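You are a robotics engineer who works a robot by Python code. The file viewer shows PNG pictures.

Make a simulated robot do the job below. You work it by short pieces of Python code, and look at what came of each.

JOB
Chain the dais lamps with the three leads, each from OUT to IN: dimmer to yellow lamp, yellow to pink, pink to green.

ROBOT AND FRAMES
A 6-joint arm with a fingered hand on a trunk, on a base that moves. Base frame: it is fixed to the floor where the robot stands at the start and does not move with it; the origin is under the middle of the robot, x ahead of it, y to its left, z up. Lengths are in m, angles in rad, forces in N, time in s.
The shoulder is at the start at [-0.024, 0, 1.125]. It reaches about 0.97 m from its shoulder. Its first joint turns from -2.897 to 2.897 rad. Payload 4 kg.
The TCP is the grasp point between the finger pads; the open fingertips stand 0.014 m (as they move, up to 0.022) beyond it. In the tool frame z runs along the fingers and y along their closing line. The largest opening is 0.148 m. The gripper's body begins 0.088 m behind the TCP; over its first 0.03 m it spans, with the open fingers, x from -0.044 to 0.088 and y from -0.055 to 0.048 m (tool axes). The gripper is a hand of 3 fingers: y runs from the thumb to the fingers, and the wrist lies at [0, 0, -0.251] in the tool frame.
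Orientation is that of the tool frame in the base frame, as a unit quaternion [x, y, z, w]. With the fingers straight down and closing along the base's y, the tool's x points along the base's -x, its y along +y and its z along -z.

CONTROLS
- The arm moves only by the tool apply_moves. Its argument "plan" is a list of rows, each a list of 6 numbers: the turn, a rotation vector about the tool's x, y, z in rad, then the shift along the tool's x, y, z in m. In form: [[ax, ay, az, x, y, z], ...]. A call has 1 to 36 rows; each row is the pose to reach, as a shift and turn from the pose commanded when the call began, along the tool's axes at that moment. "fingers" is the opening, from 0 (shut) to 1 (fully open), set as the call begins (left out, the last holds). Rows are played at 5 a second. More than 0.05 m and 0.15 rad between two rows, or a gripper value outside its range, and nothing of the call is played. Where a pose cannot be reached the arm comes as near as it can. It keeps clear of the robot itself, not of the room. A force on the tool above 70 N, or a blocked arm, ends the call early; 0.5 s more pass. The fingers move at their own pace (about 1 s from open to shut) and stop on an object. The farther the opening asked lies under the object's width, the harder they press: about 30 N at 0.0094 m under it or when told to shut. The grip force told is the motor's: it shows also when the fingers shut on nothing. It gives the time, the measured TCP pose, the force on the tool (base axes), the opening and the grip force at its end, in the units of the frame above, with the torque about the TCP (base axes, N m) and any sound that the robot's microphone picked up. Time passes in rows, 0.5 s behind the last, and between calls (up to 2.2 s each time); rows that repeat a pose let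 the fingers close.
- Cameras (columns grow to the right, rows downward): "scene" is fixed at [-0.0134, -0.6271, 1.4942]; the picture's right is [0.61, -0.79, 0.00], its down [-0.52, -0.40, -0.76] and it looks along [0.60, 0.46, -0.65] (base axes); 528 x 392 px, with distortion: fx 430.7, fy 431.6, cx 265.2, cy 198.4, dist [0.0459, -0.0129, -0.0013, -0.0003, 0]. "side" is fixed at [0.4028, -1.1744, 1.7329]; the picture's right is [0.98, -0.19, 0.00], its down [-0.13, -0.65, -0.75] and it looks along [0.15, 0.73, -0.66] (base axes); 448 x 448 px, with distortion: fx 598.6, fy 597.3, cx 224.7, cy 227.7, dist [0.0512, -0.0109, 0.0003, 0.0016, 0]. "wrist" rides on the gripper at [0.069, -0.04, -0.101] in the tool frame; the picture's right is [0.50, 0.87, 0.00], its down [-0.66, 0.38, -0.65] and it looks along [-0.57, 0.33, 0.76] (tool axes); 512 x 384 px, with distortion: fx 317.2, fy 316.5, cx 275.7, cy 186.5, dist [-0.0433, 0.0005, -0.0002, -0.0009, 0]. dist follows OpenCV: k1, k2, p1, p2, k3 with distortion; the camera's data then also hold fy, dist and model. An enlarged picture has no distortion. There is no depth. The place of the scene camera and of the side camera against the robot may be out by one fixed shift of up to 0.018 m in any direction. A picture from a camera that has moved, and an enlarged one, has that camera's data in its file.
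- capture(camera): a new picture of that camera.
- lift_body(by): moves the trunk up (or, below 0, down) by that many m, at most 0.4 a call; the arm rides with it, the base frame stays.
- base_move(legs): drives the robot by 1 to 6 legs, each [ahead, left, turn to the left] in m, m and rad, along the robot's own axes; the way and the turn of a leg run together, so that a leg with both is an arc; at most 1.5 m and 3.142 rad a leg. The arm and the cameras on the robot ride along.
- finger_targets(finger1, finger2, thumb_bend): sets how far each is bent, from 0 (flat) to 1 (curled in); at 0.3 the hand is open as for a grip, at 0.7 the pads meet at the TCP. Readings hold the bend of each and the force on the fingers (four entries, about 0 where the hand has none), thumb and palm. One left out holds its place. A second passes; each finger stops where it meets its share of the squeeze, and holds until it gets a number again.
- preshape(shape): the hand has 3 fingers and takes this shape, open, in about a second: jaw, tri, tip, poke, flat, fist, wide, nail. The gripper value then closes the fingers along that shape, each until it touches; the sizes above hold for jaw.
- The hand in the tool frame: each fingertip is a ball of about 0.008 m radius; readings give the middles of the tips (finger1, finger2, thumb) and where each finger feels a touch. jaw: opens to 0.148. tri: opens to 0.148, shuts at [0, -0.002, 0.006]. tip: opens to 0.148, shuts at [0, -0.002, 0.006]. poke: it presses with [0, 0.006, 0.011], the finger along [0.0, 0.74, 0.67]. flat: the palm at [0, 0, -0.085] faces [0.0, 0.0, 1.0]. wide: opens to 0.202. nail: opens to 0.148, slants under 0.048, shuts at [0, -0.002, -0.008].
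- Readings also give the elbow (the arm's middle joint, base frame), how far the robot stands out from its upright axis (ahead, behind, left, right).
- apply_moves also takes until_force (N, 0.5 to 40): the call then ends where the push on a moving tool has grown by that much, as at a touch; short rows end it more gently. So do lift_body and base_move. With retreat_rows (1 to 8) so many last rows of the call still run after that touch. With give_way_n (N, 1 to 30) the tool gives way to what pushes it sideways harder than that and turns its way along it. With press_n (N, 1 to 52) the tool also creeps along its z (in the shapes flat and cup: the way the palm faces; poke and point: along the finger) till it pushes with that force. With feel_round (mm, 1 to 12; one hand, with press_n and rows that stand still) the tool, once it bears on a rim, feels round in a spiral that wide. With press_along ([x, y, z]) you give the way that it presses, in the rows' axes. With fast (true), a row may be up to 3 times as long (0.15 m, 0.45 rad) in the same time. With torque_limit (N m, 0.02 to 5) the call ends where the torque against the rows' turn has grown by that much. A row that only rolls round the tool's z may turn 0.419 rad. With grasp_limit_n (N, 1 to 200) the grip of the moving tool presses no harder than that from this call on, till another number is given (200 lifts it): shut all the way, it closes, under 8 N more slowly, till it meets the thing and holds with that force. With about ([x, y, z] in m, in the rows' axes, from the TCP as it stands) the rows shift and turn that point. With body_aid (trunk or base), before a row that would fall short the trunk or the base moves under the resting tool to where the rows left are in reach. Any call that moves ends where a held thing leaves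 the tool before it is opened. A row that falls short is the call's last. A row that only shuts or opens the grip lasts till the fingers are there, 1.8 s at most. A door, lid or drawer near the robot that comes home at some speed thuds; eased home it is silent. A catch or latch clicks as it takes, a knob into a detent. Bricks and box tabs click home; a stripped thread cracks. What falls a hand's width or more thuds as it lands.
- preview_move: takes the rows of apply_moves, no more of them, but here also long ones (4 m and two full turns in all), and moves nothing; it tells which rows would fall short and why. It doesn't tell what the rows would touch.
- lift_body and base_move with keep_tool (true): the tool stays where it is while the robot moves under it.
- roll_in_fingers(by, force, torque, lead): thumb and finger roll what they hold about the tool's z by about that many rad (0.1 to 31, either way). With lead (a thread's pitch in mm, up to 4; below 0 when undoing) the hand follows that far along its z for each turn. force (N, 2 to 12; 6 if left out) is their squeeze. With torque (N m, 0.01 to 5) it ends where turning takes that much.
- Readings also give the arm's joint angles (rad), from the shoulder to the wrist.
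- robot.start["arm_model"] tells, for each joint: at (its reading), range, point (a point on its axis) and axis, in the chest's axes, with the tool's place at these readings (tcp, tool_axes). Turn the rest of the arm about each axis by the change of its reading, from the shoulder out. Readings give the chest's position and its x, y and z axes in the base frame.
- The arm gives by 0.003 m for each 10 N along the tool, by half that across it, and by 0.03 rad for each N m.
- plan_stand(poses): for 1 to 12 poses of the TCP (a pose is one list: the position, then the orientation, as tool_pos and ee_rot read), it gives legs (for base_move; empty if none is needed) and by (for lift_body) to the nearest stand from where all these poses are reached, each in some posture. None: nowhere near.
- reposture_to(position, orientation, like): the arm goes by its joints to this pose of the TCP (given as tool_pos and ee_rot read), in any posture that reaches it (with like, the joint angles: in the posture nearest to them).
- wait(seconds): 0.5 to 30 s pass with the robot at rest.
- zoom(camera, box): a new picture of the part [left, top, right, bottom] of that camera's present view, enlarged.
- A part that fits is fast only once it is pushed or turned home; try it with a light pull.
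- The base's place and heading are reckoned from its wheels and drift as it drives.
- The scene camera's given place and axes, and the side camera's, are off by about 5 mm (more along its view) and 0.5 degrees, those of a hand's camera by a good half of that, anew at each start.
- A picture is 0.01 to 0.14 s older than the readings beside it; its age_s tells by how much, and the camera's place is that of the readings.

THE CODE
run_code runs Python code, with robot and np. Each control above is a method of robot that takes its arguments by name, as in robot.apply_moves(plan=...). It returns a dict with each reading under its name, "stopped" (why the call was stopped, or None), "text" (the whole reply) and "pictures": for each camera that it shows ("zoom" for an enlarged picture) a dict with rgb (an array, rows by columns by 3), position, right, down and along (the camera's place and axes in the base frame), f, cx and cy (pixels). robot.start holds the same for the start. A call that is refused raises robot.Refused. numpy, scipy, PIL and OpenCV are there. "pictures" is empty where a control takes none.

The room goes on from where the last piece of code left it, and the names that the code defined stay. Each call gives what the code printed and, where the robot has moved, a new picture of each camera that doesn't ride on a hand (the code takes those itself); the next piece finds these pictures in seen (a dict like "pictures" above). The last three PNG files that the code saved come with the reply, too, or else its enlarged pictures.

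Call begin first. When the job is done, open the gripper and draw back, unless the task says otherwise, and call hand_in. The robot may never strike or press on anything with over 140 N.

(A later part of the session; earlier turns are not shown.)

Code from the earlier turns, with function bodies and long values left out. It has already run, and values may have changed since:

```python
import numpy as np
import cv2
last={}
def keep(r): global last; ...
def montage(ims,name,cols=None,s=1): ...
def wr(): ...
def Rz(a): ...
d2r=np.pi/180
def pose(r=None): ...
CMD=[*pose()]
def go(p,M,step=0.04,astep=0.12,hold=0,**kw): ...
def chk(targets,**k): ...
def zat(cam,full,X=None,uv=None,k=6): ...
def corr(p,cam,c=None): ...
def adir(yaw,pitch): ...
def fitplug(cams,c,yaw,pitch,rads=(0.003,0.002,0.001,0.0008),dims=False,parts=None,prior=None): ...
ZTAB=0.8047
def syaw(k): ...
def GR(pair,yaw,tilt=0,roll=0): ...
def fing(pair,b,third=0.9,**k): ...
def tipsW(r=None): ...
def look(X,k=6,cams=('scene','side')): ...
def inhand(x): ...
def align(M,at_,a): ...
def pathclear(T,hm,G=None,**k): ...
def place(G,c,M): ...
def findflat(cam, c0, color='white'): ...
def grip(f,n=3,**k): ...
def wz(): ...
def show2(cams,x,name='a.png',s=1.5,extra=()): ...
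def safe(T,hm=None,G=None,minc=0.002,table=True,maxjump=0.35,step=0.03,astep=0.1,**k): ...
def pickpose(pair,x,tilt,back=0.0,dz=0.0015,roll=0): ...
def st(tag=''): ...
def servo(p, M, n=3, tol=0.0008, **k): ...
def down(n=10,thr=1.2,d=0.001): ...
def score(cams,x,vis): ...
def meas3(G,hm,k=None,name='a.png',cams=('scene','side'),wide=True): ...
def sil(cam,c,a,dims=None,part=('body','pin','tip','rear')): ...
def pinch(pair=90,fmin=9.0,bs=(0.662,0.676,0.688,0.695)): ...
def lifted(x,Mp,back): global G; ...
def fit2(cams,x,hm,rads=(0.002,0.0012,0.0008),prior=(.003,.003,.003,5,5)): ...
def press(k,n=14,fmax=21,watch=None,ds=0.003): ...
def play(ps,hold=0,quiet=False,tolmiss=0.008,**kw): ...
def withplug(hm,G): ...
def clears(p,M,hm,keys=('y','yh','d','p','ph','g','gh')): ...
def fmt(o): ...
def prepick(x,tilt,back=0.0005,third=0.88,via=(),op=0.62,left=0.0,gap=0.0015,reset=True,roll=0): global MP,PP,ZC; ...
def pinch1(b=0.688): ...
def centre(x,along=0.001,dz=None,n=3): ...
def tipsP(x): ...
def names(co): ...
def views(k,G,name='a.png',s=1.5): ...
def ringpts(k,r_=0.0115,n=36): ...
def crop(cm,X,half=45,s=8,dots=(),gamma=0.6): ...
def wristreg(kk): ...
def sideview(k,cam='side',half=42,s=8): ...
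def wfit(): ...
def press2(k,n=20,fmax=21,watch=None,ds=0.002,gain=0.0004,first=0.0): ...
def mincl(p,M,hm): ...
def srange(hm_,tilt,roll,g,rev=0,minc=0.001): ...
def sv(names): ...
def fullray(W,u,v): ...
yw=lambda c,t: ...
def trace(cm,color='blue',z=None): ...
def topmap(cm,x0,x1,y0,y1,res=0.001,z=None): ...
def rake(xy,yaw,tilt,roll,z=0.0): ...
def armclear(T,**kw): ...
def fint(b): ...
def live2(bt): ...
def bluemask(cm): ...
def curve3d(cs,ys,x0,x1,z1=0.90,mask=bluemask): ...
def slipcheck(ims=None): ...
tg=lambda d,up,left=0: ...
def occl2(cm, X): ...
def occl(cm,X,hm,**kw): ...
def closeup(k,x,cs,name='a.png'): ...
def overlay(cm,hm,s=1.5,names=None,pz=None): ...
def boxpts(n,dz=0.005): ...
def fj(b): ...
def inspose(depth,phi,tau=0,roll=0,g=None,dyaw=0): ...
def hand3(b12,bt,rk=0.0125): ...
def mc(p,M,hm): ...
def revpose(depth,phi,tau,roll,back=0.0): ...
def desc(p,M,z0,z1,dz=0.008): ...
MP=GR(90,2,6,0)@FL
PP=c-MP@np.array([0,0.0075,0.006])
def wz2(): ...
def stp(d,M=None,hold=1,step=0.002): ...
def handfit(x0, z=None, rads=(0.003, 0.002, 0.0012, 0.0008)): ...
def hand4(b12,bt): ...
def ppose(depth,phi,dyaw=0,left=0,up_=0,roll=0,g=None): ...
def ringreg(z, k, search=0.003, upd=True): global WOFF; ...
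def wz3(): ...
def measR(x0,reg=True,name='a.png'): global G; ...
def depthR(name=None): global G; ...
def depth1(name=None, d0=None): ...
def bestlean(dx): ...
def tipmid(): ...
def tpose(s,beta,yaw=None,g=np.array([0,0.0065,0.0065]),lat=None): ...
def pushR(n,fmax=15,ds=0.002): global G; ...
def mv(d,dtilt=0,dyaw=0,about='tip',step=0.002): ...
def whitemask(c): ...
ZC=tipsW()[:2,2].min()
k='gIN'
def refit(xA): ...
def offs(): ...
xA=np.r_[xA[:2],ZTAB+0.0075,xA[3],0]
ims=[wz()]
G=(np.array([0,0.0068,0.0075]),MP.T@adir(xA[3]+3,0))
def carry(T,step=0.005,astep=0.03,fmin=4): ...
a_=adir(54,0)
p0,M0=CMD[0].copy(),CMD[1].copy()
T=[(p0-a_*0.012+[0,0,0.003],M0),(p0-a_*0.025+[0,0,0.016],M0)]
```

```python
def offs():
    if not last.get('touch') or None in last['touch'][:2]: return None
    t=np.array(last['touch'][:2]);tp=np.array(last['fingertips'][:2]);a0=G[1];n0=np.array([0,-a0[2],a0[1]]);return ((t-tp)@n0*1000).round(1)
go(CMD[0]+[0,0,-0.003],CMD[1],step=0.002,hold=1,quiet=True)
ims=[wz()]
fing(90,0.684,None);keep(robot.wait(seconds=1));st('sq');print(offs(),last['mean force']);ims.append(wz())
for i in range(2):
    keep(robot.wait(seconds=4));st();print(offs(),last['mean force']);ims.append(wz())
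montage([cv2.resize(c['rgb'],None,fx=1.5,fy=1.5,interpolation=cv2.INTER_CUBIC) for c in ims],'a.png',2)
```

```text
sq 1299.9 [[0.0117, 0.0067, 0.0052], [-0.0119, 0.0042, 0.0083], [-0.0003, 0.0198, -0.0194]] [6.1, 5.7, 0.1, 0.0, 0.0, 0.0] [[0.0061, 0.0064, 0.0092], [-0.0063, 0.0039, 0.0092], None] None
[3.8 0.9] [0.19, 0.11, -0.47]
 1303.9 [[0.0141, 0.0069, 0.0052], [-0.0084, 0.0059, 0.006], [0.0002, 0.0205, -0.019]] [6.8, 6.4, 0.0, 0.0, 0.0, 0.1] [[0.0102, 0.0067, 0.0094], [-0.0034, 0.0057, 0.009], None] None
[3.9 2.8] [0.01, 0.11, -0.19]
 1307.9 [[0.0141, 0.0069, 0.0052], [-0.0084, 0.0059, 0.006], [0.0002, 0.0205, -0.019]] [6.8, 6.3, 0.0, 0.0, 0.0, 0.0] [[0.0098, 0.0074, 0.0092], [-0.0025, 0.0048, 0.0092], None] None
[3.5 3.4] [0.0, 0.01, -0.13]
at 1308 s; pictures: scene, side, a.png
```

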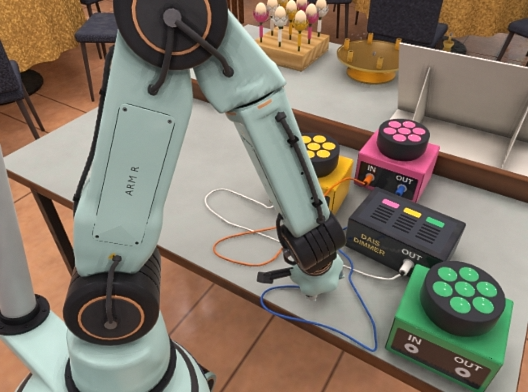

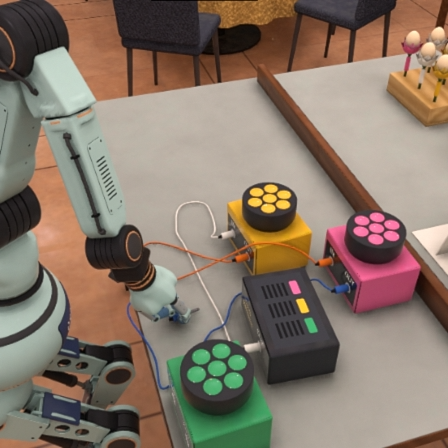

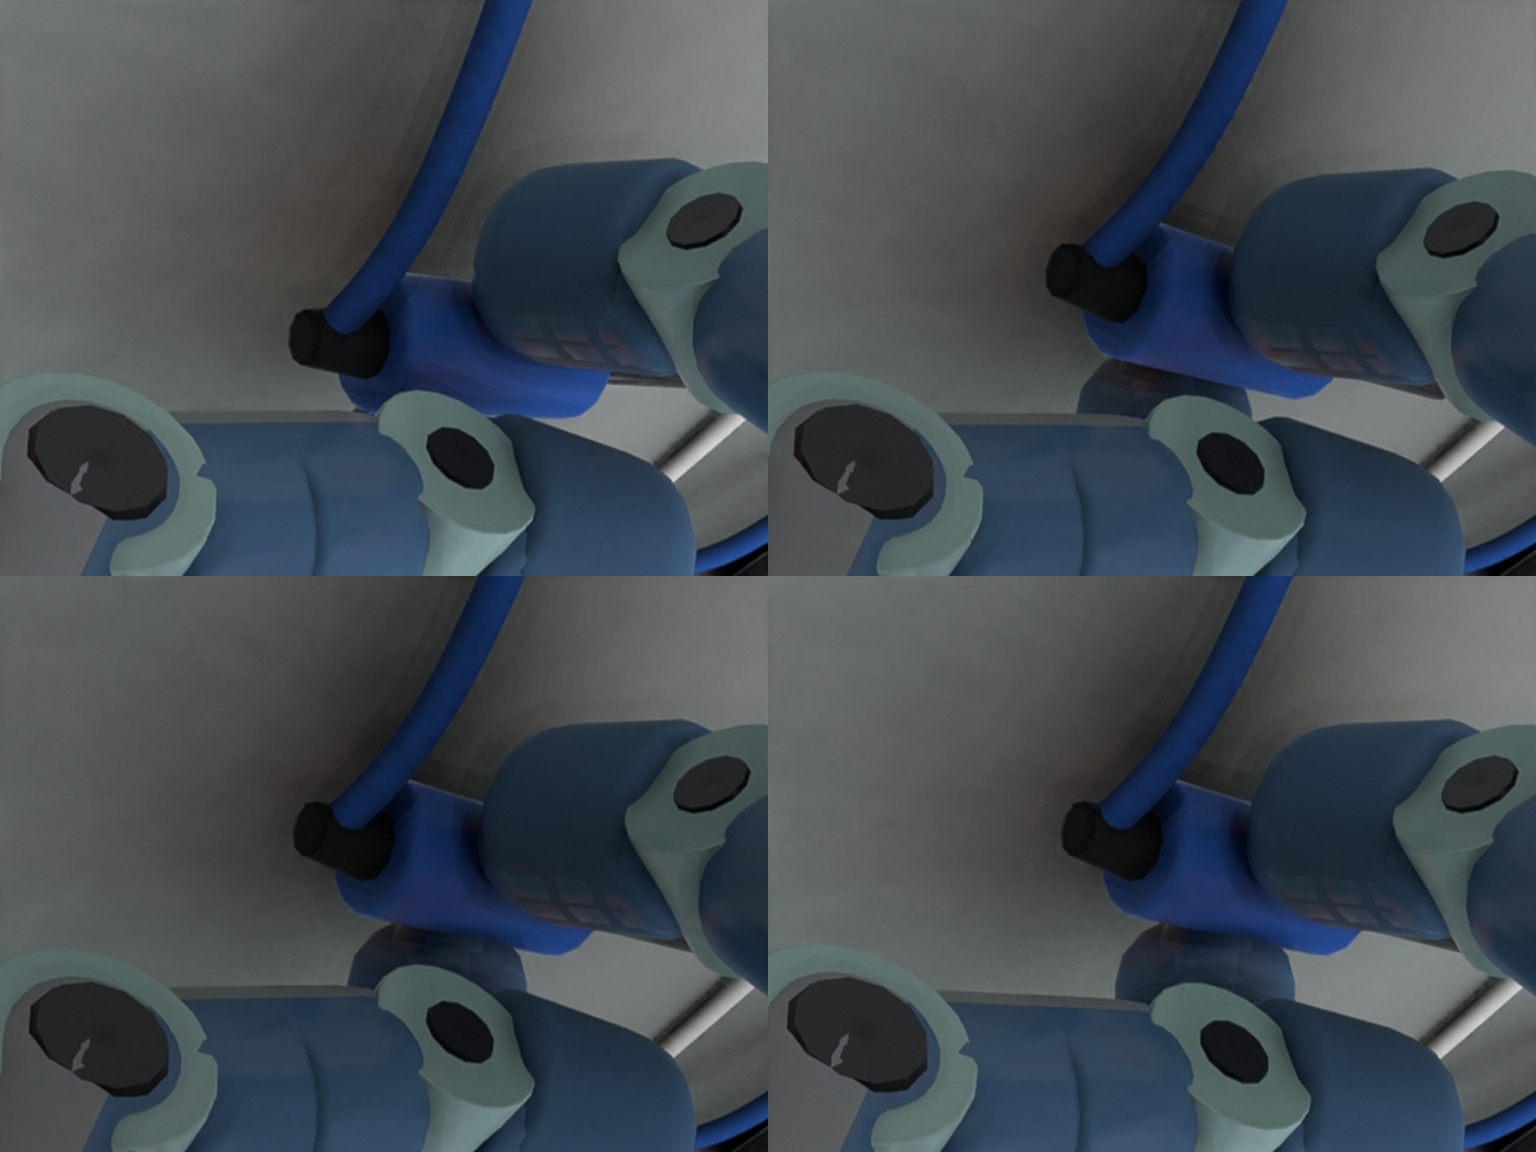

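```python
for i in range(6):
    r=go(CMD[0]+[0,0,-0.0015],CMD[1],hold=2,quiet=True);print(tipsW()[:2,2].round(4),r.get('mean force'),r['stopped'])
    if r['stopped'] or r['mean force'][2]>0.6: break
fing(90,0.63,None);CMD[:]=pose()
go(CMD[0]+[0,0,0.03],CMD[1],step=0.006,hold=1,quiet=True)
r=safe([(np.array([0.465,-0.405,0.865]),GR(90,15,6,0))],hand4(0.63,0.89),step=0.01,astep=0.05,hold=2,quiet=True)
xA=np.array([0.465,-0.40,0.809,15,0])
W=corr(wr(),'wrist');z=corr(zat('wrist',W,xA[:3],k=2.5),'wrist');cs=look(xA[:3],6,('side',))+[z]
c0=findflat(z,xA[:3],'blue');print(c0)
best=max(((lambda xx:(score(cs,xx,[np.ones(len(sil(c,xx[:3],adir(*xx[3:5]))[0]),bool) for c in cs]),xx))(fitplug(cs,np.r_[c0[:2],ZTAB+0.008],xA[3]+y_,0,prior=[.01,.01,.003,30,10])) for y_ in (-16,-8,0,8)),key=lambda a:a[0]);xA=best[1];print(xA)
show2(cs,xA,'a.png')
```

```text
[0.818  0.8168] [0.12, -0.12, 0.03] None
[0.8174 0.8162] [0.1, -0.29, -0.1] None
[0.8145 0.8133] [0.17, -0.14, -0.32] None
[0.817 0.813] [0.06, 0.28, 1.82] None
chk err 0.0000 jump 0.17 min|j6| 0.49 [ 0.56  0.    0.    2.35  0.33  0.57 -1.07]
path clearance (np.float64(0.0362), 'f2d', 'table', array([ 0.459, -0.403,  0.848]))
[ 0.4672 -0.3977  0.8092]
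plug c [ 0.4679 -0.3979  0.8097] yaw -7.2 pitch 11.7 inl 44/72 []
plug c [ 0.4678 -0.3973  0.8088] yaw 6.2 pitch -3.5 inl 36/60 []
plug c [ 0.4678 -0.396   0.81  ] yaw 16.5 pitch 0.1 inl 34/59 []
plug c [ 0.4683 -0.3974  0.8091] yaw 21.9 pitch 0.6 inl 33/57 []
[ 0.4679 -0.3979  0.8097 -7.1628 11.6644]
at 1316 s; pictures: scene, side, a.png
```

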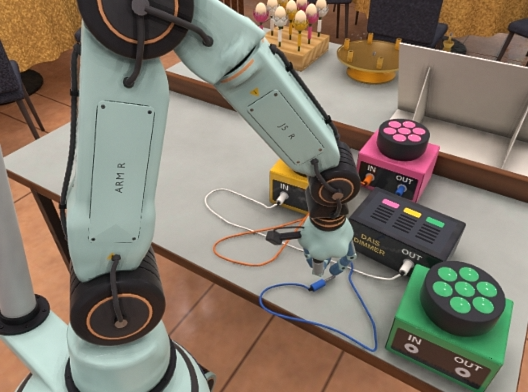

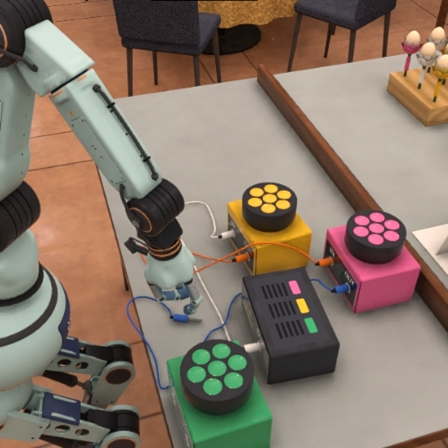

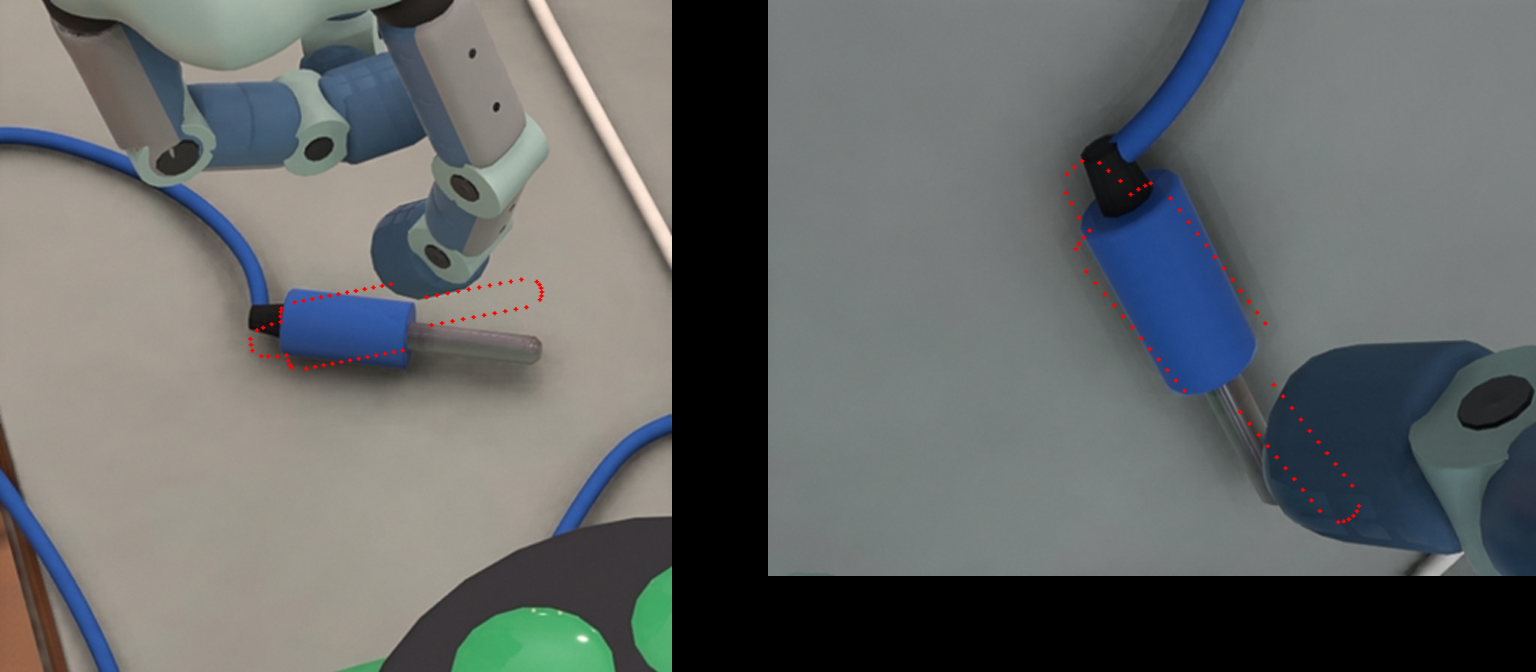

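```python
xA=fitplug(cs,np.r_[c0[:2],ZTAB+0.008],-20,0,prior=[.01,.01,.003,30,10]);print(xA)
show2(cs,xA,'b.png')
xA=np.r_[xA[:2],ZTAB+0.0075,xA[3],0]
ok=prepick(xA,6,back=0.0005,third=0.935,gap=0.001)
centre(xA,along=0.001)
z=corr(wz(),'wrist');xw=fitplug([z],np.r_[xA[:2],ZC-0.0003],xA[3],0,prior=[.01,.01,.0001,1,0.1]);tipsP(xw);print(tipsW()[:2,2]-ZC,ZC-ZTAB)
show2([z]+look(xA[:3],6,('side',)),xw,'a.png')
```

```text
plug c [ 0.4676 -0.3978  0.809 ] yaw -19.4 pitch 0.2 inl 108/119 []
[  0.4676  -0.3978   0.809  -19.4314   0.1654]
pick clearance (np.float64(0.0916), 'f1p', 'd')
chk err 0.0000 jump 0.10 min|j6| 0.34 [ 0.48  0.09  0.    2.44  0.3   0.34 -0.4 ]
chk err 0.0000 jump 0.10 min|j6| 0.55 [ 0.49 -0.06  0.    2.39  0.2   0.55 -0.31]
path clearance (np.float64(0.0498), 'f2d', 'table', array([ 0.464, -0.404,  0.865]))
servo err [-0.6991 -1.7389 -0.3832]
down 4 [0.8093 0.8102] [-0.26, -0.18, 2.1] [0.2, 2.0] [None, [-0.0169, 0.0062, 0.0151], None]
raised [0.0032 0.0035] [0.0, 0.1]
 1335.3 [[0.017, 0.0101, 0.0063], [-0.0173, 0.0103, 0.0058], [-0.0005, 0.0235, -0.0257]] [0.0, 0.1, 0.1, 0.1, 0.0, 0.0] None None
[0.0032 0.0035] [-1.4991 -0.9389  2.8168]
tips in plug frame [[  0.9  15.7   3.9]
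 [  1.2 -18.6   4.1]]
tips in plug frame [[  1.5  17.    4.3]
 [  1.8 -17.3   4.5]] [0.0, 0.0]
plug c [ 0.4667 -0.3967  0.809 ] yaw -19.7 pitch 0.0 inl 52/58 []
tips in plug frame [[  2.7  16.2   3.9]
 [  3.1 -18.1   4.2]]
[0.0036 0.0039] 0.008124653812243476
at 1336 s; pictures: scene, side, b.png, a.png
```

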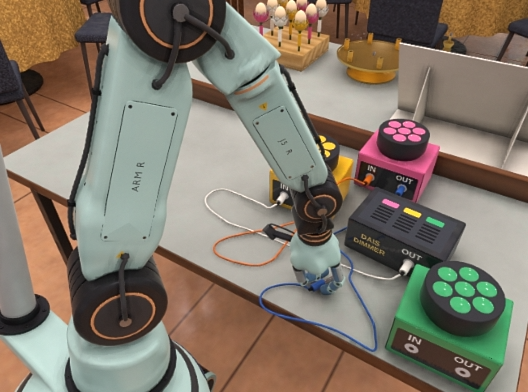

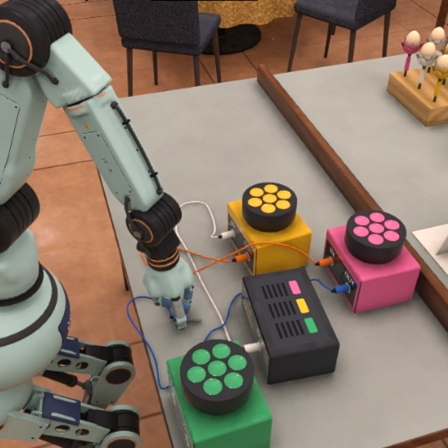

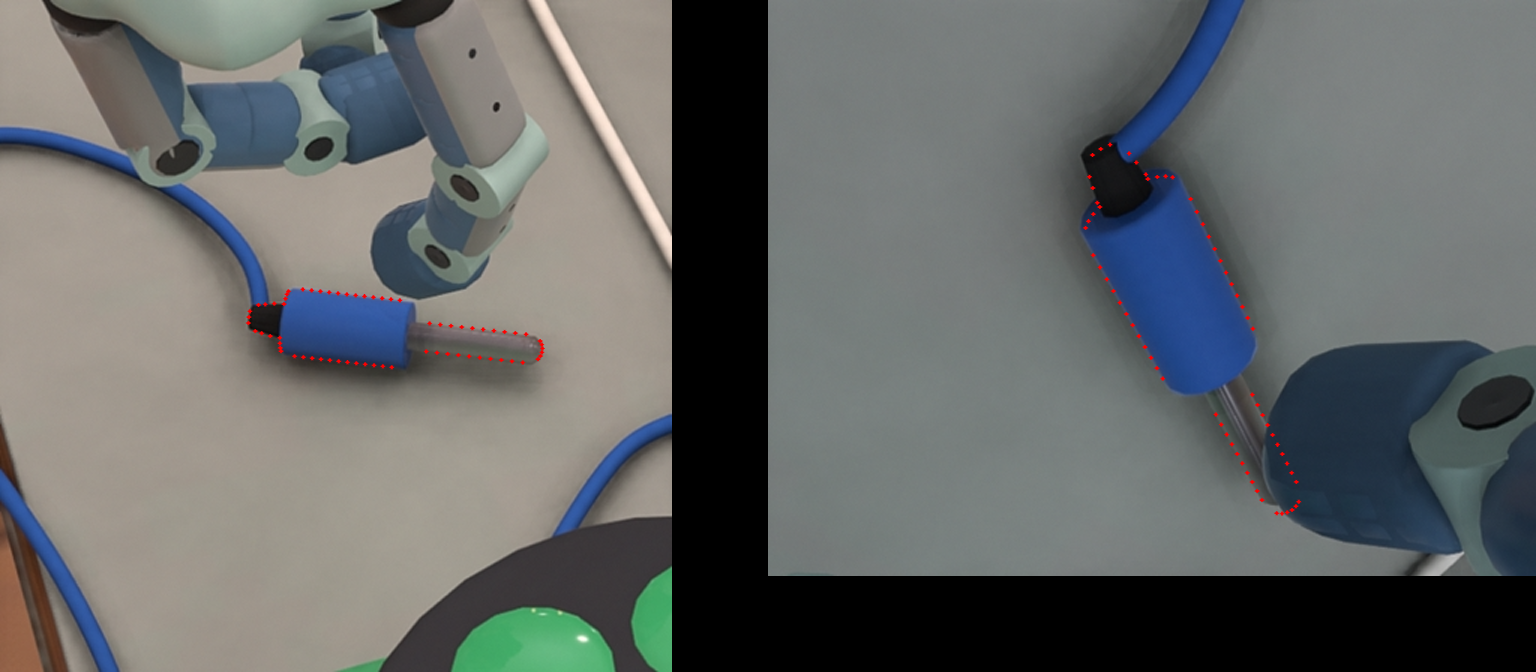

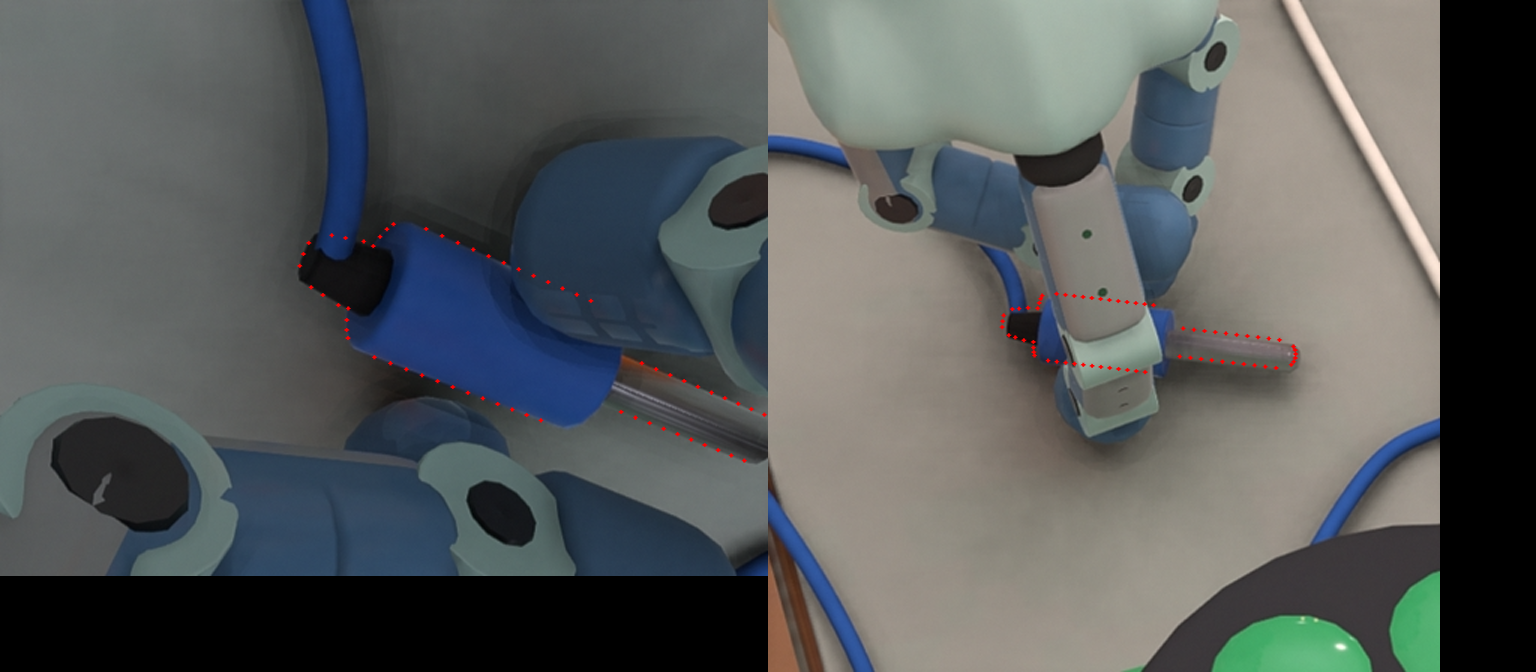

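```python
go(CMD[0]+adir(xA[3]+90,0)*0.0004-adir(xA[3],0)*0.0005+[0,0,-0.0015],CMD[1],hold=2,quiet=True)
down(n=7,thr=0.4,d=0.0006);tipsP(xA)
G=(np.array([0,0.006,0.007]),MP.T@adir(xA[3],0))
fing(90,0.674,None);keep(robot.wait(seconds=1));st('light');print(last['mean force'],offs())
ims=[wz()]
if min(last['finger forces'][:2])>4:
    pinch1(0.689);print(offs());ims.append(wz())
    go(CMD[0]+[0,0,0.011],CMD[1],step=0.002,hold=2,quiet=True);st('up');print(last.get('mean force'),offs());ims.append(wz())
    keep(robot.wait(seconds=4));st('wait');print(last.get('mean force'),offs());ims.append(wz())
montage([cv2.resize(c['rgb'],None,fx=1.5,fy=1.5,interpolation=cv2.INTER_CUBIC) for c in ims],'a.png',2)
```

```text
down 2 [0.8099 0.8099] [0.34, -0.17, 1.11] [0.0, 2.1] [None, [-0.018, 0.0051, 0.0156], None]
tips in plug frame [[ -0.3  17.3   1.2]
 [ -0.8 -15.7   1.2]]
light 1341.7 [[0.0095, 0.0063, 0.0029], [-0.0155, 0.0122, 0.0058], [-0.0005, 0.0235, -0.0257]] [6.8, 7.8, 0.1, 0.0, 0.0, 0.0] [[0.004, 0.008, 0.0034], [-0.0127, 0.0093, 0.0074], None] None
[-0.49, -0.14, 1.37] [0.3 1.9]
pinch 1344.5 [[0.0109, 0.0064, 0.0042], [-0.013, 0.0032, 0.0095], [-0.0005, 0.0235, -0.0257]] [7.1, 15.8, 0.0, 0.0, 0.0, 0.1] [[0.0062, 0.0052, 0.0066], [-0.0113, 0.0014, 0.0144], None] None
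[2.98, 0.63, 8.63]
[2.5 5.1]
up 1346.5 [[0.0121, 0.0067, 0.0055], [-0.005, -0.0034, 0.0056], [0.0004, 0.0234, -0.0277]] [0.1, 0.1, 0.1, 0.0, 0.0, 0.0] None None
[0.44, -0.13, -0.09] None
wait 1350.5 [[0.0072, 0.0051, 0.002], [-0.0058, -0.003, 0.0062], [0.0004, 0.0234, -0.0277]] [0.2, 0.2, 0.0, 0.1, 0.1, 0.1] None None
[0.26, 0.19, 1.31] None
at 1351 s; pictures: scene, side, a.png
```

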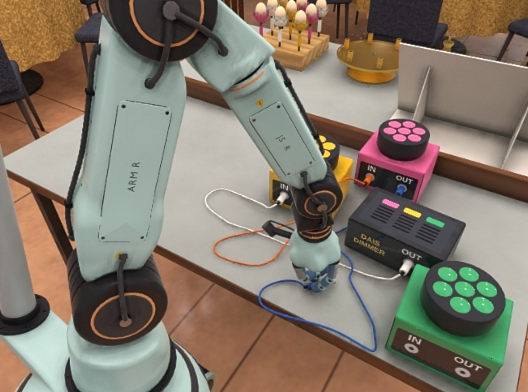

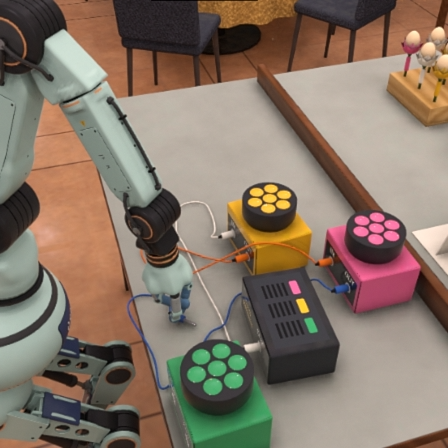

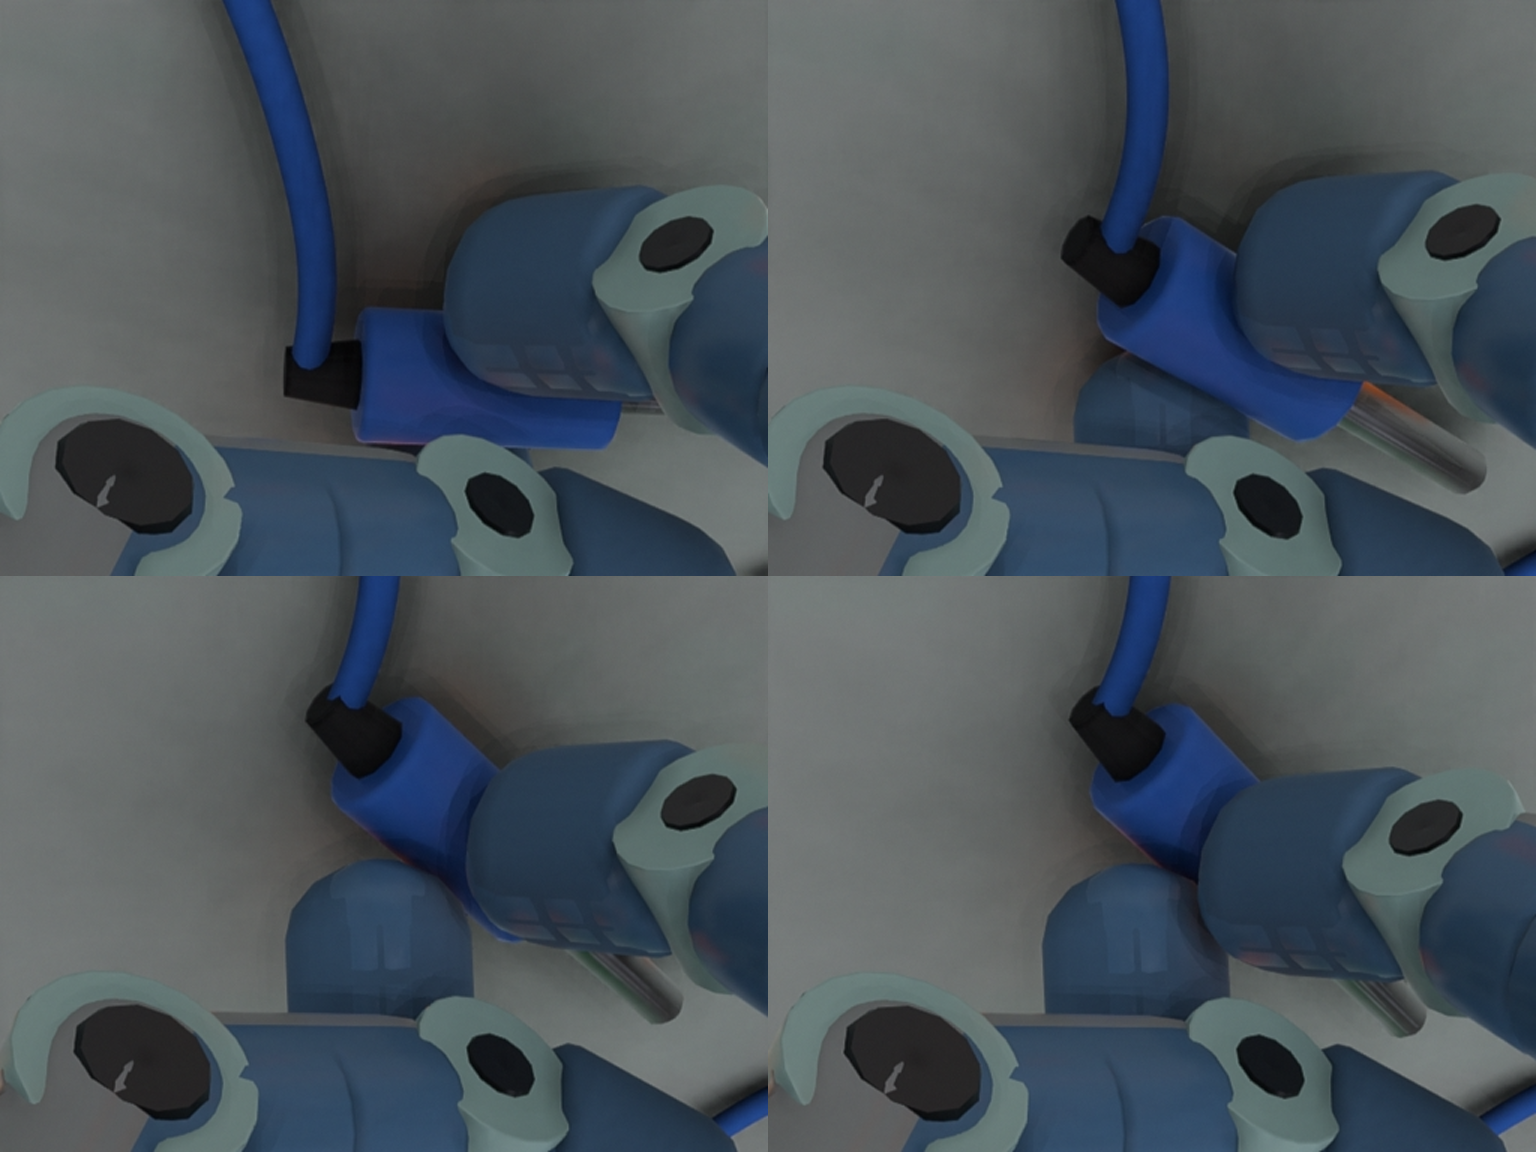

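```python
def refit(xA,ys=(-24,-16,-8,0,8)):
    fing(90,0.63,None);CMD[:]=pose()
    go(CMD[0]+[0,0,0.04]-adir(xA[3],0)*0.005,CMD[1],step=0.006,hold=2,quiet=True)
    W=corr(wr(),'wrist');z=corr(zat('wrist',W,xA[:3],k=2.5),'wrist');cs=look(xA[:3],6,('side',))+[z]
    c0=findflat(z,xA[:3],'blue')
    best=max(((lambda xx:(score(cs,xx,[np.ones(len(sil(c,xx[:3],adir(*xx[3:5]))[0]),bool) for c in cs]),xx))(fitplug(cs,np.r_[c0[:2],ZTAB+0.008],xA[3]+y_,0,prior=[.01,.01,.003,30,10])) for y_ in ys),key=lambda a:a[0])
    show2(cs,best[1],'b.png');print(best[1]);return best[1]
xA=refit(xA)
xA=np.r_[xA[:2],ZTAB+0.0075,xA[3],0]
ZC0=0.8098
def hoverz(lo=0.0005,hi=0.0014,n=8):
    for i in range(n):
        zz=tipsW()[:2,2].min()-ZC0;f=max(last['finger forces'][:2]);print('   gap %.1f f %.1f'%(zz*1000,f))
        if lo<=zz<=hi and f<0.3: return True
        go(CMD[0]+[0,0,np.clip(((lo+hi)/2-zz)*0.5,-0.001,0.001) if f<0.3 else 0.0006],CMD[1],hold=3,quiet=True)
    return False
def pre2(x,tilt,third=0.935):
    global PP,MP
    grip(0.23);fing(90,0.63,third);keep(robot.wait(seconds=0.5));CMD[:]=pose()
    PP,MP=pickpose(90,x,tilt,back=0.0005,dz=0.001)
    if not safe([(PP+[0,0,0.04],MP),(PP+[0,0,0.02],MP)],hand4(0.63,third),step=0.01,astep=0.06,hold=3,quiet=True): return False
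    servo(PP+[0,0,0.02],MP);go(CMD[0]+[0,0,-0.015],CMD[1],step=0.004,hold=2,quiet=True)
    fing(90,0.648,None);keep(robot.wait(seconds=0.5));centre(x,along=0.001)
    ok=hoverz();tipsP(x);st();return ok
print(pre2(xA,6))
z=corr(wz(),'wrist');xw=fitplug([z],np.r_[xA[:2],ZC0-0.0007],xA[3],0,prior=[.01,.01,.0001,1,0.1]);tipsP(xw)
show2([z]+look(xA[:3],6,('side',)),xw,'a.png')
```

```text
plug c [ 0.4644 -0.3916  0.8095] yaw -37.3 pitch -0.2 inl 87/99 []
plug c [ 0.4644 -0.3916  0.8095] yaw -37.4 pitch -0.0 inl 88/101 []
plug c [ 0.4644 -0.3916  0.8095] yaw -37.3 pitch -0.0 inl 87/101 []
plug c [ 0.4637 -0.3917  0.8077] yaw -20.4 pitch 0.3 inl 32/69 []
plug c [ 0.4642 -0.3909  0.8084] yaw -16.1 pitch 1.2 inl 29/59 []
[  0.4644  -0.3916   0.8095 -37.4084  -0.0108]
chk err 0.0000 jump 0.08 min|j6| 0.40 [0.43 0.03 0.   2.44 0.14 0.4  0.11]
path clearance (np.float64(0.0197), 'f1d', 'table', array([ 0.458, -0.386,  0.835]))
servo err [-1.0273  0.7223  0.4168]
tips in plug frame [[  0.3  15.8   7.7]
 [  0.1 -16.6   7.1]] [0.2, 0.0]
   gap 6.0 f 0.2
   gap 5.4 f 0.1
   gap 3.0 f 0.1
   gap 2.7 f 0.1
   gap 2.0 f 0.0
   gap 1.5 f 0.0
   gap 1.5 f 0.1
   gap -0.4 f 0.1
tips in plug frame [[  0.   16.4   3. ]
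 [ -0.2 -16.    2.4]]
 1370.8 [[0.0162, 0.0089, 0.0056], [-0.0162, 0.0087, 0.0061], [0.0002, 0.0236, -0.0258]] [0.0, 0.0, 0.1, 0.0, 0.0, 0.1] None None
False
plug c [ 0.4635 -0.3904  0.8091] yaw -37.4 pitch 0.0 inl 55/57 []
tips in plug frame [[  1.5  16.    2.6]
 [  1.4 -16.4   2. ]]
at 1371 s; pictures: scene, side, b.png, a.png
```

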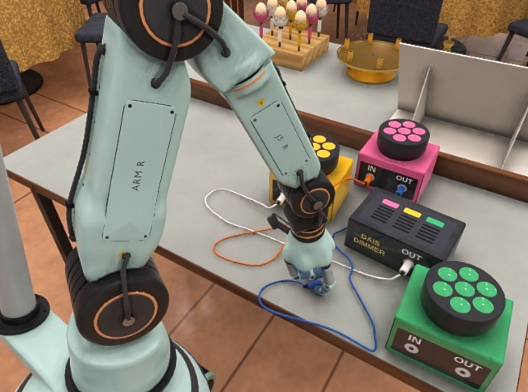

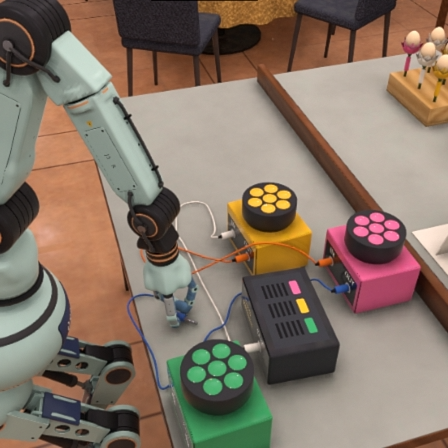

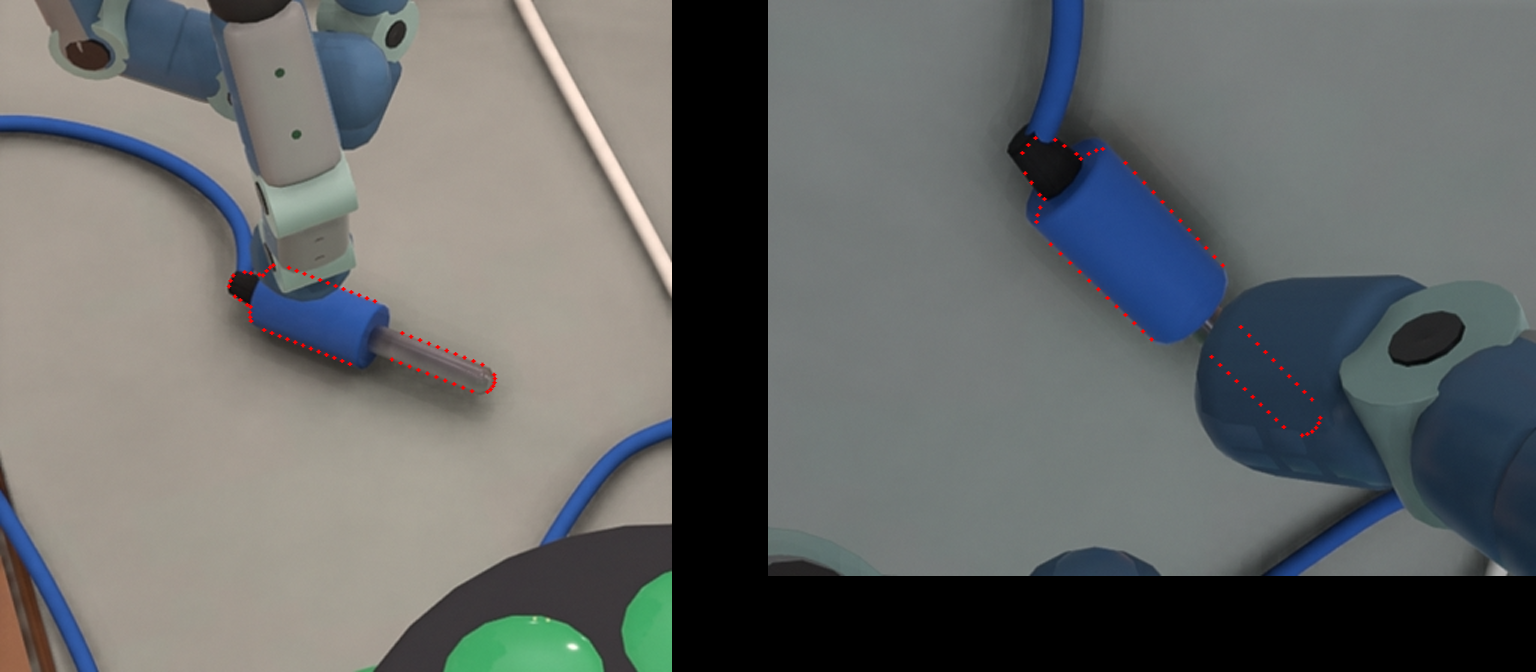

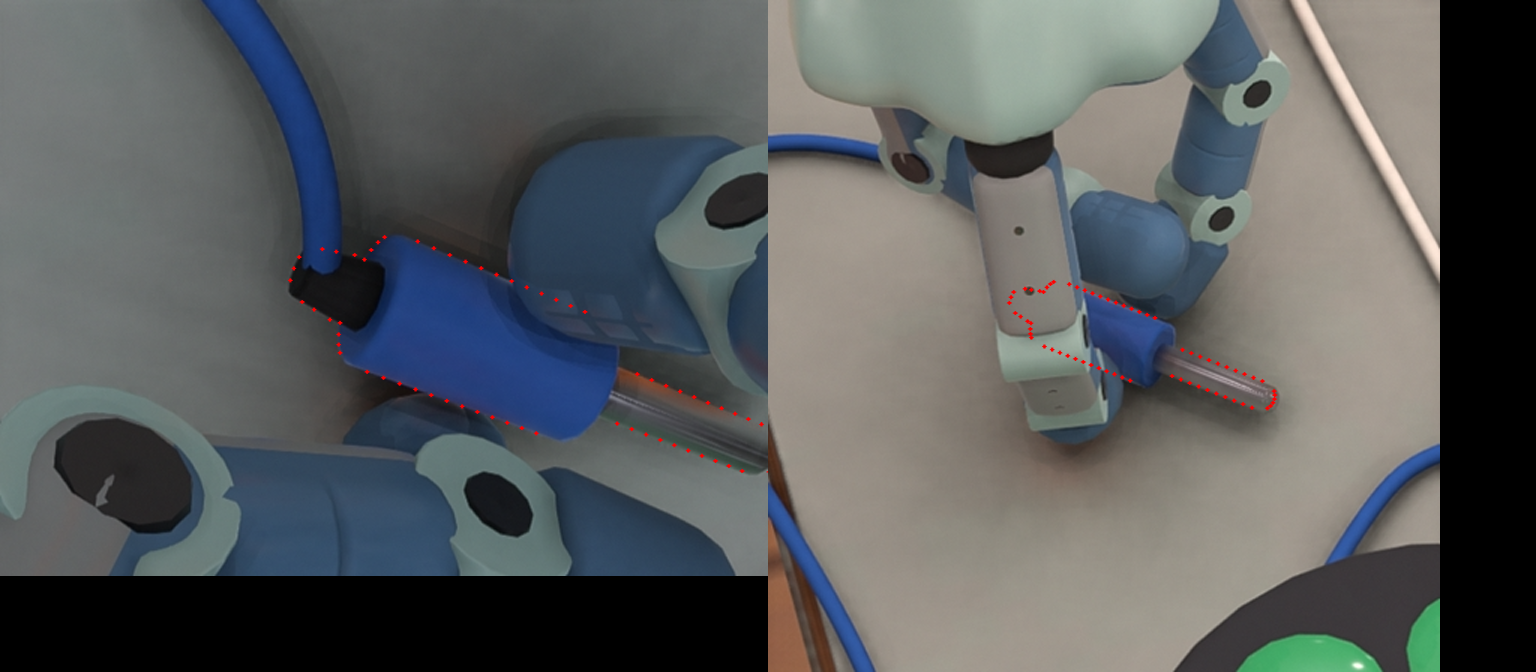

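```python
G=(np.array([0,0.006,0.007]),MP.T@adir(xA[3],0))
fing(90,0.677,None);keep(robot.wait(seconds=1));st('light');print(last['mean force'],offs())
ims=[wz()]
if min(last['finger forces'][:2])>4:
    go(CMD[0]+[0,0,0.010],CMD[1],step=0.002,hold=2,quiet=True);st('up');print(last.get('mean force'),offs());ims.append(wz())
    for i in range(2):
        keep(robot.wait(seconds=4));st('wait');print(last.get('mean force'),offs());ims.append(wz())
montage([cv2.resize(c['rgb'],None,fx=1.5,fy=1.5,interpolation=cv2.INTER_CUBIC) for c in ims],'a.png',2)
```

```text
light 1373.1 [[0.0122, 0.0055, 0.0062], [-0.0134, 0.006, 0.0051], [0.0002, 0.0236, -0.0258]] [6.4, 6.2, 0.0, 0.1, 0.0, 0.0] [[0.0072, 0.0059, 0.0076], [-0.0085, 0.0061, 0.0082], None] None
[0.49, -0.23, 0.59] [1.4 3.1]
up 1374.5 [[0.0122, 0.0055, 0.0062], [-0.0134, 0.006, 0.0051], [0.0002, 0.0236, -0.0258]] [6.0, 6.0, 0.0, 0.0, 0.1, 0.1] [[0.007, 0.0058, 0.0082], [-0.0083, 0.0057, 0.0085], None] None
[-0.39, 0.1, 0.19] [2.  3.4]
wait 1378.5 [[0.0122, 0.0055, 0.0062], [-0.0134, 0.006, 0.0051], [0.0002, 0.0236, -0.0258]] [6.0, 6.1, 0.0, 0.0, 0.0, 0.0] [[0.0067, 0.0058, 0.0081], [-0.0079, 0.0064, 0.0079], None] None
[-0.06, 0.06, -0.21] [1.9 2.7]
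wait 1382.5 [[0.0122, 0.0055, 0.0062], [-0.0134, 0.006, 0.0051], [0.0002, 0.0236, -0.0258]] [6.1, 5.9, 0.0, 0.0, 0.1, 0.1] [[0.0067, 0.0066, 0.0079], [-0.008, 0.0059, 0.0075], None] None
[-0.05, 0.02, -0.06] [1.6 2.4]
at 1383 s; pictures: scene, side, a.png
```

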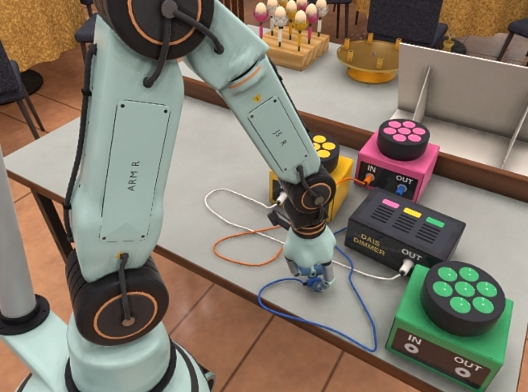

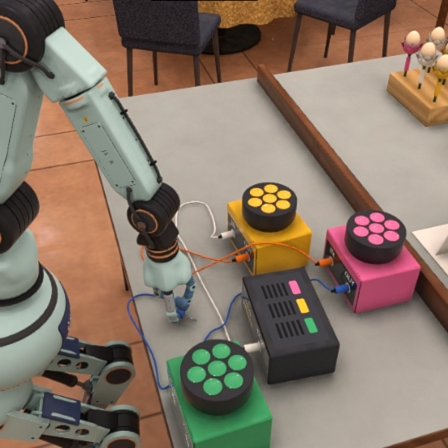

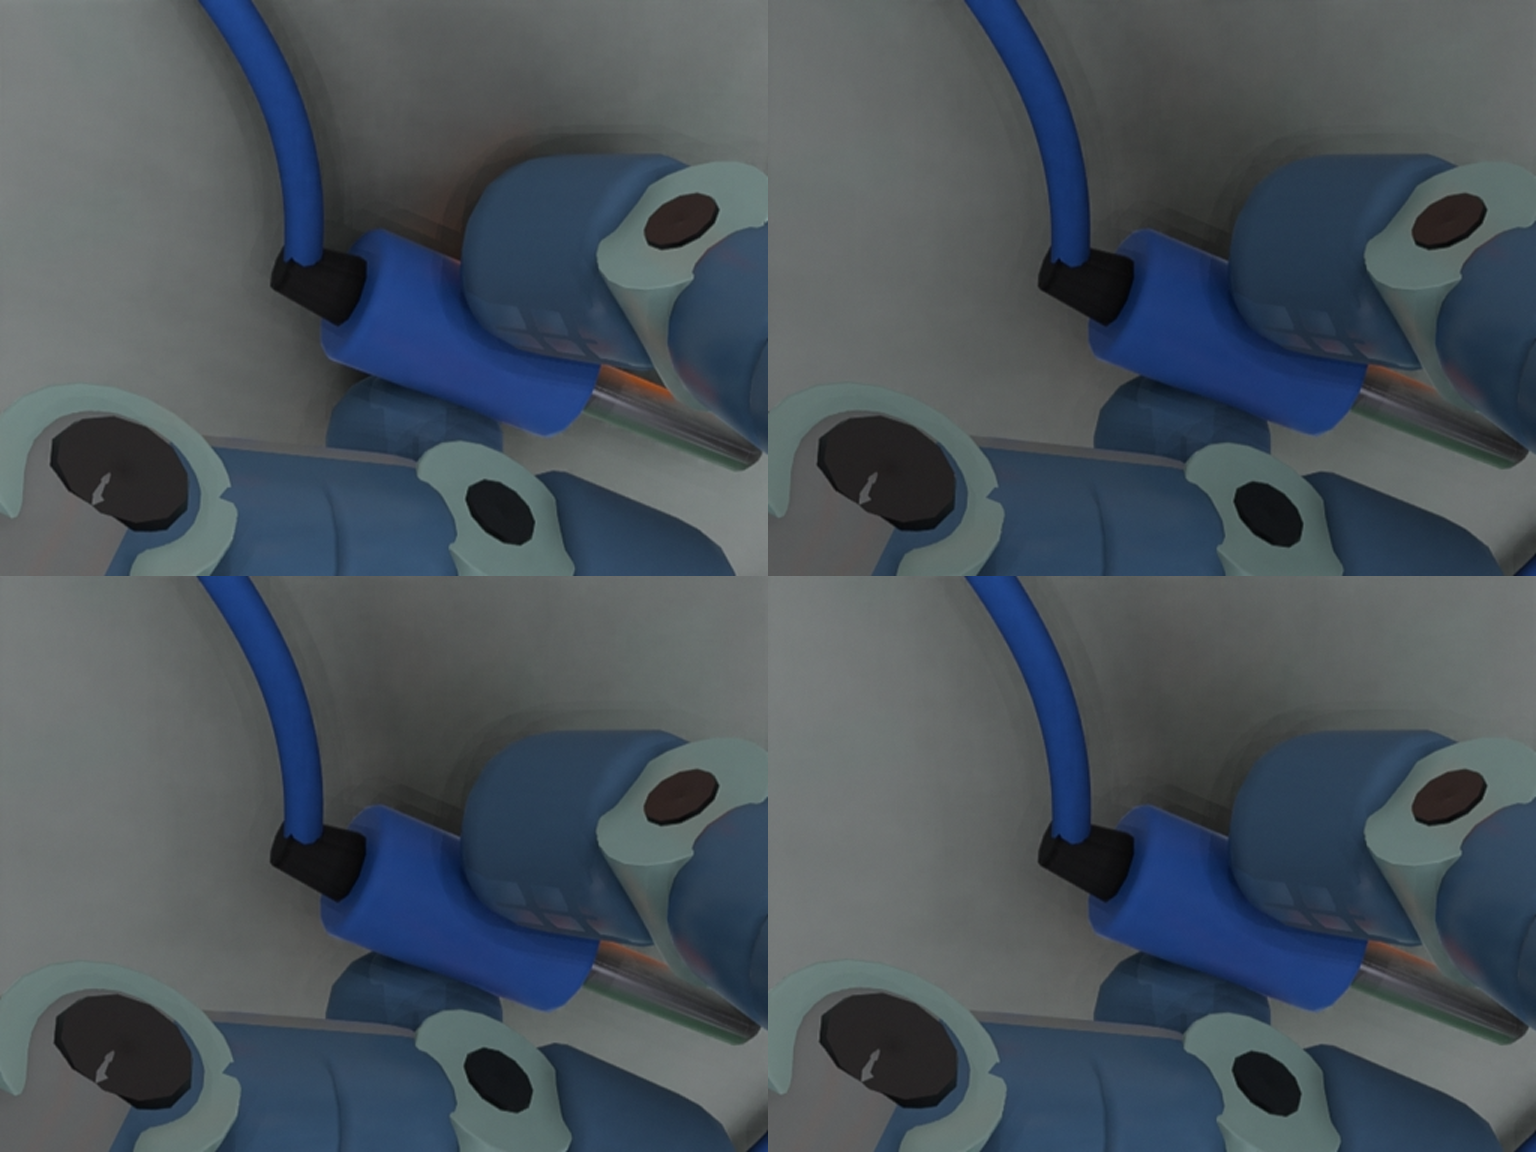

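```python
G=(np.array([-0.0006,0.006,0.0095]),MP.T@adir(xA[3],0));hm=live2(0.935);hh=hand4(0.667,0.935)
x,cs=meas3(G,hm,None,wide=False,name='b.png');G=inhand(x);print(G);tipsP(x)
Mn=GR(90,syaw(k),6,0)
def pl(xy,z,yw_): 
    M_=align(GR(90,yw_,6,0),G[1],adir(yw_,0));return place(G,np.r_[xy,z],M_)
T=[pl((0.462,-0.40),0.835,-25),pl((0.445,-0.44),0.842,-5),pl((0.41,-0.49),0.844,8),pl((0.375,-0.535),0.844,8),tg(-0.015,0,0.03),tg(-0.015,0)]
e,j=chk(T+[tg(0.016,0)],step=0.005,astep=0.03);pc=pathclear(T,hh,G);armclear(T);print(fmt(clears(*tg(0.016,0),hh)))
if e<1e-3 and pc>0.004:
    ok=carry(T)
    if ok: x,cs=meas3(G,hm,k,wide=False)
```

```text
plug [  0.4629  -0.3906   0.8182 -37.8567  -0.385 ] woff [-1.3 -0. ] inl 103/109 [33, 37, 39]
(array([0.0001, 0.005 , 0.0071]), array([-0.0066,  0.9937,  0.112 ]))
tips in plug frame [[  0.3  12.2   0.9]
 [  0.9 -13.4   2. ]]
chk err 0.0000 jump 0.06 min|j6| 0.37 [ 1.08  0.28  0.    2.08  0.44  0.69 -1.55]
path clearance (np.float64(0.0041), 'f2k', 'g', array([ 0.387, -0.513,  0.85 ]))
arm clearance (np.float64(0.118), 'gh') min j4 2.12
g:f2k 2.5 gh:palm 10.2
[ 0.457 -0.398  0.843] [5.9, 6.0] [[0.0122, 0.0055, 0.0062], [-0.0134, 0.006, 0.0051]] [[0.0073, 0.006, 0.008], [-0.0084, 0.0065, 0.0087], None] None
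[ 0.441 -0.441  0.85 ] [5.9, 5.9] [[0.0122, 0.0055, 0.0062], [-0.0134, 0.006, 0.0051]] [[0.0066, 0.0068, 0.0083], [-0.0082, 0.0056, 0.0077], None] None
[ 0.405 -0.49   0.852] [5.9, 5.9] [[0.0122, 0.0055, 0.0062], [-0.0134, 0.006, 0.0051]] [[0.0069, 0.006, 0.0077], [-0.0078, 0.0064, 0.0079], None] None
[ 0.37  -0.535  0.851] [5.8, 5.9] [[0.0122, 0.0055, 0.0062], [-0.0134, 0.006, 0.0051]] [[0.0074, 0.0051, 0.0081], [-0.0079, 0.0058, 0.008], None] None
[ 0.361 -0.579  0.852] [5.8, 5.8] [[0.0122, 0.0055, 0.0062], [-0.0134, 0.006, 0.0051]] [[0.0069, 0.0062, 0.0074], [-0.0079, 0.0061, 0.0076], None] None
[ 0.366 -0.609  0.85 ] [5.9, 5.7] [[0.0122, 0.0055, 0.0062], [-0.0134, 0.006, 0.0051]] [[0.0074, 0.0061, 0.0075], [-0.0084, 0.006, 0.007], None] None
plug [ 0.3719 -0.6092  0.8441  7.4207  1.5857] woff [-0.8 -0.2] inl 82/85 [0, 45, 40]
tip depth/left/up mm [-14.6365  -0.7538   1.2177] dyaw -0.7 pitch 1.6
at 1398 s; pictures: scene, side, b.png, a.png
```

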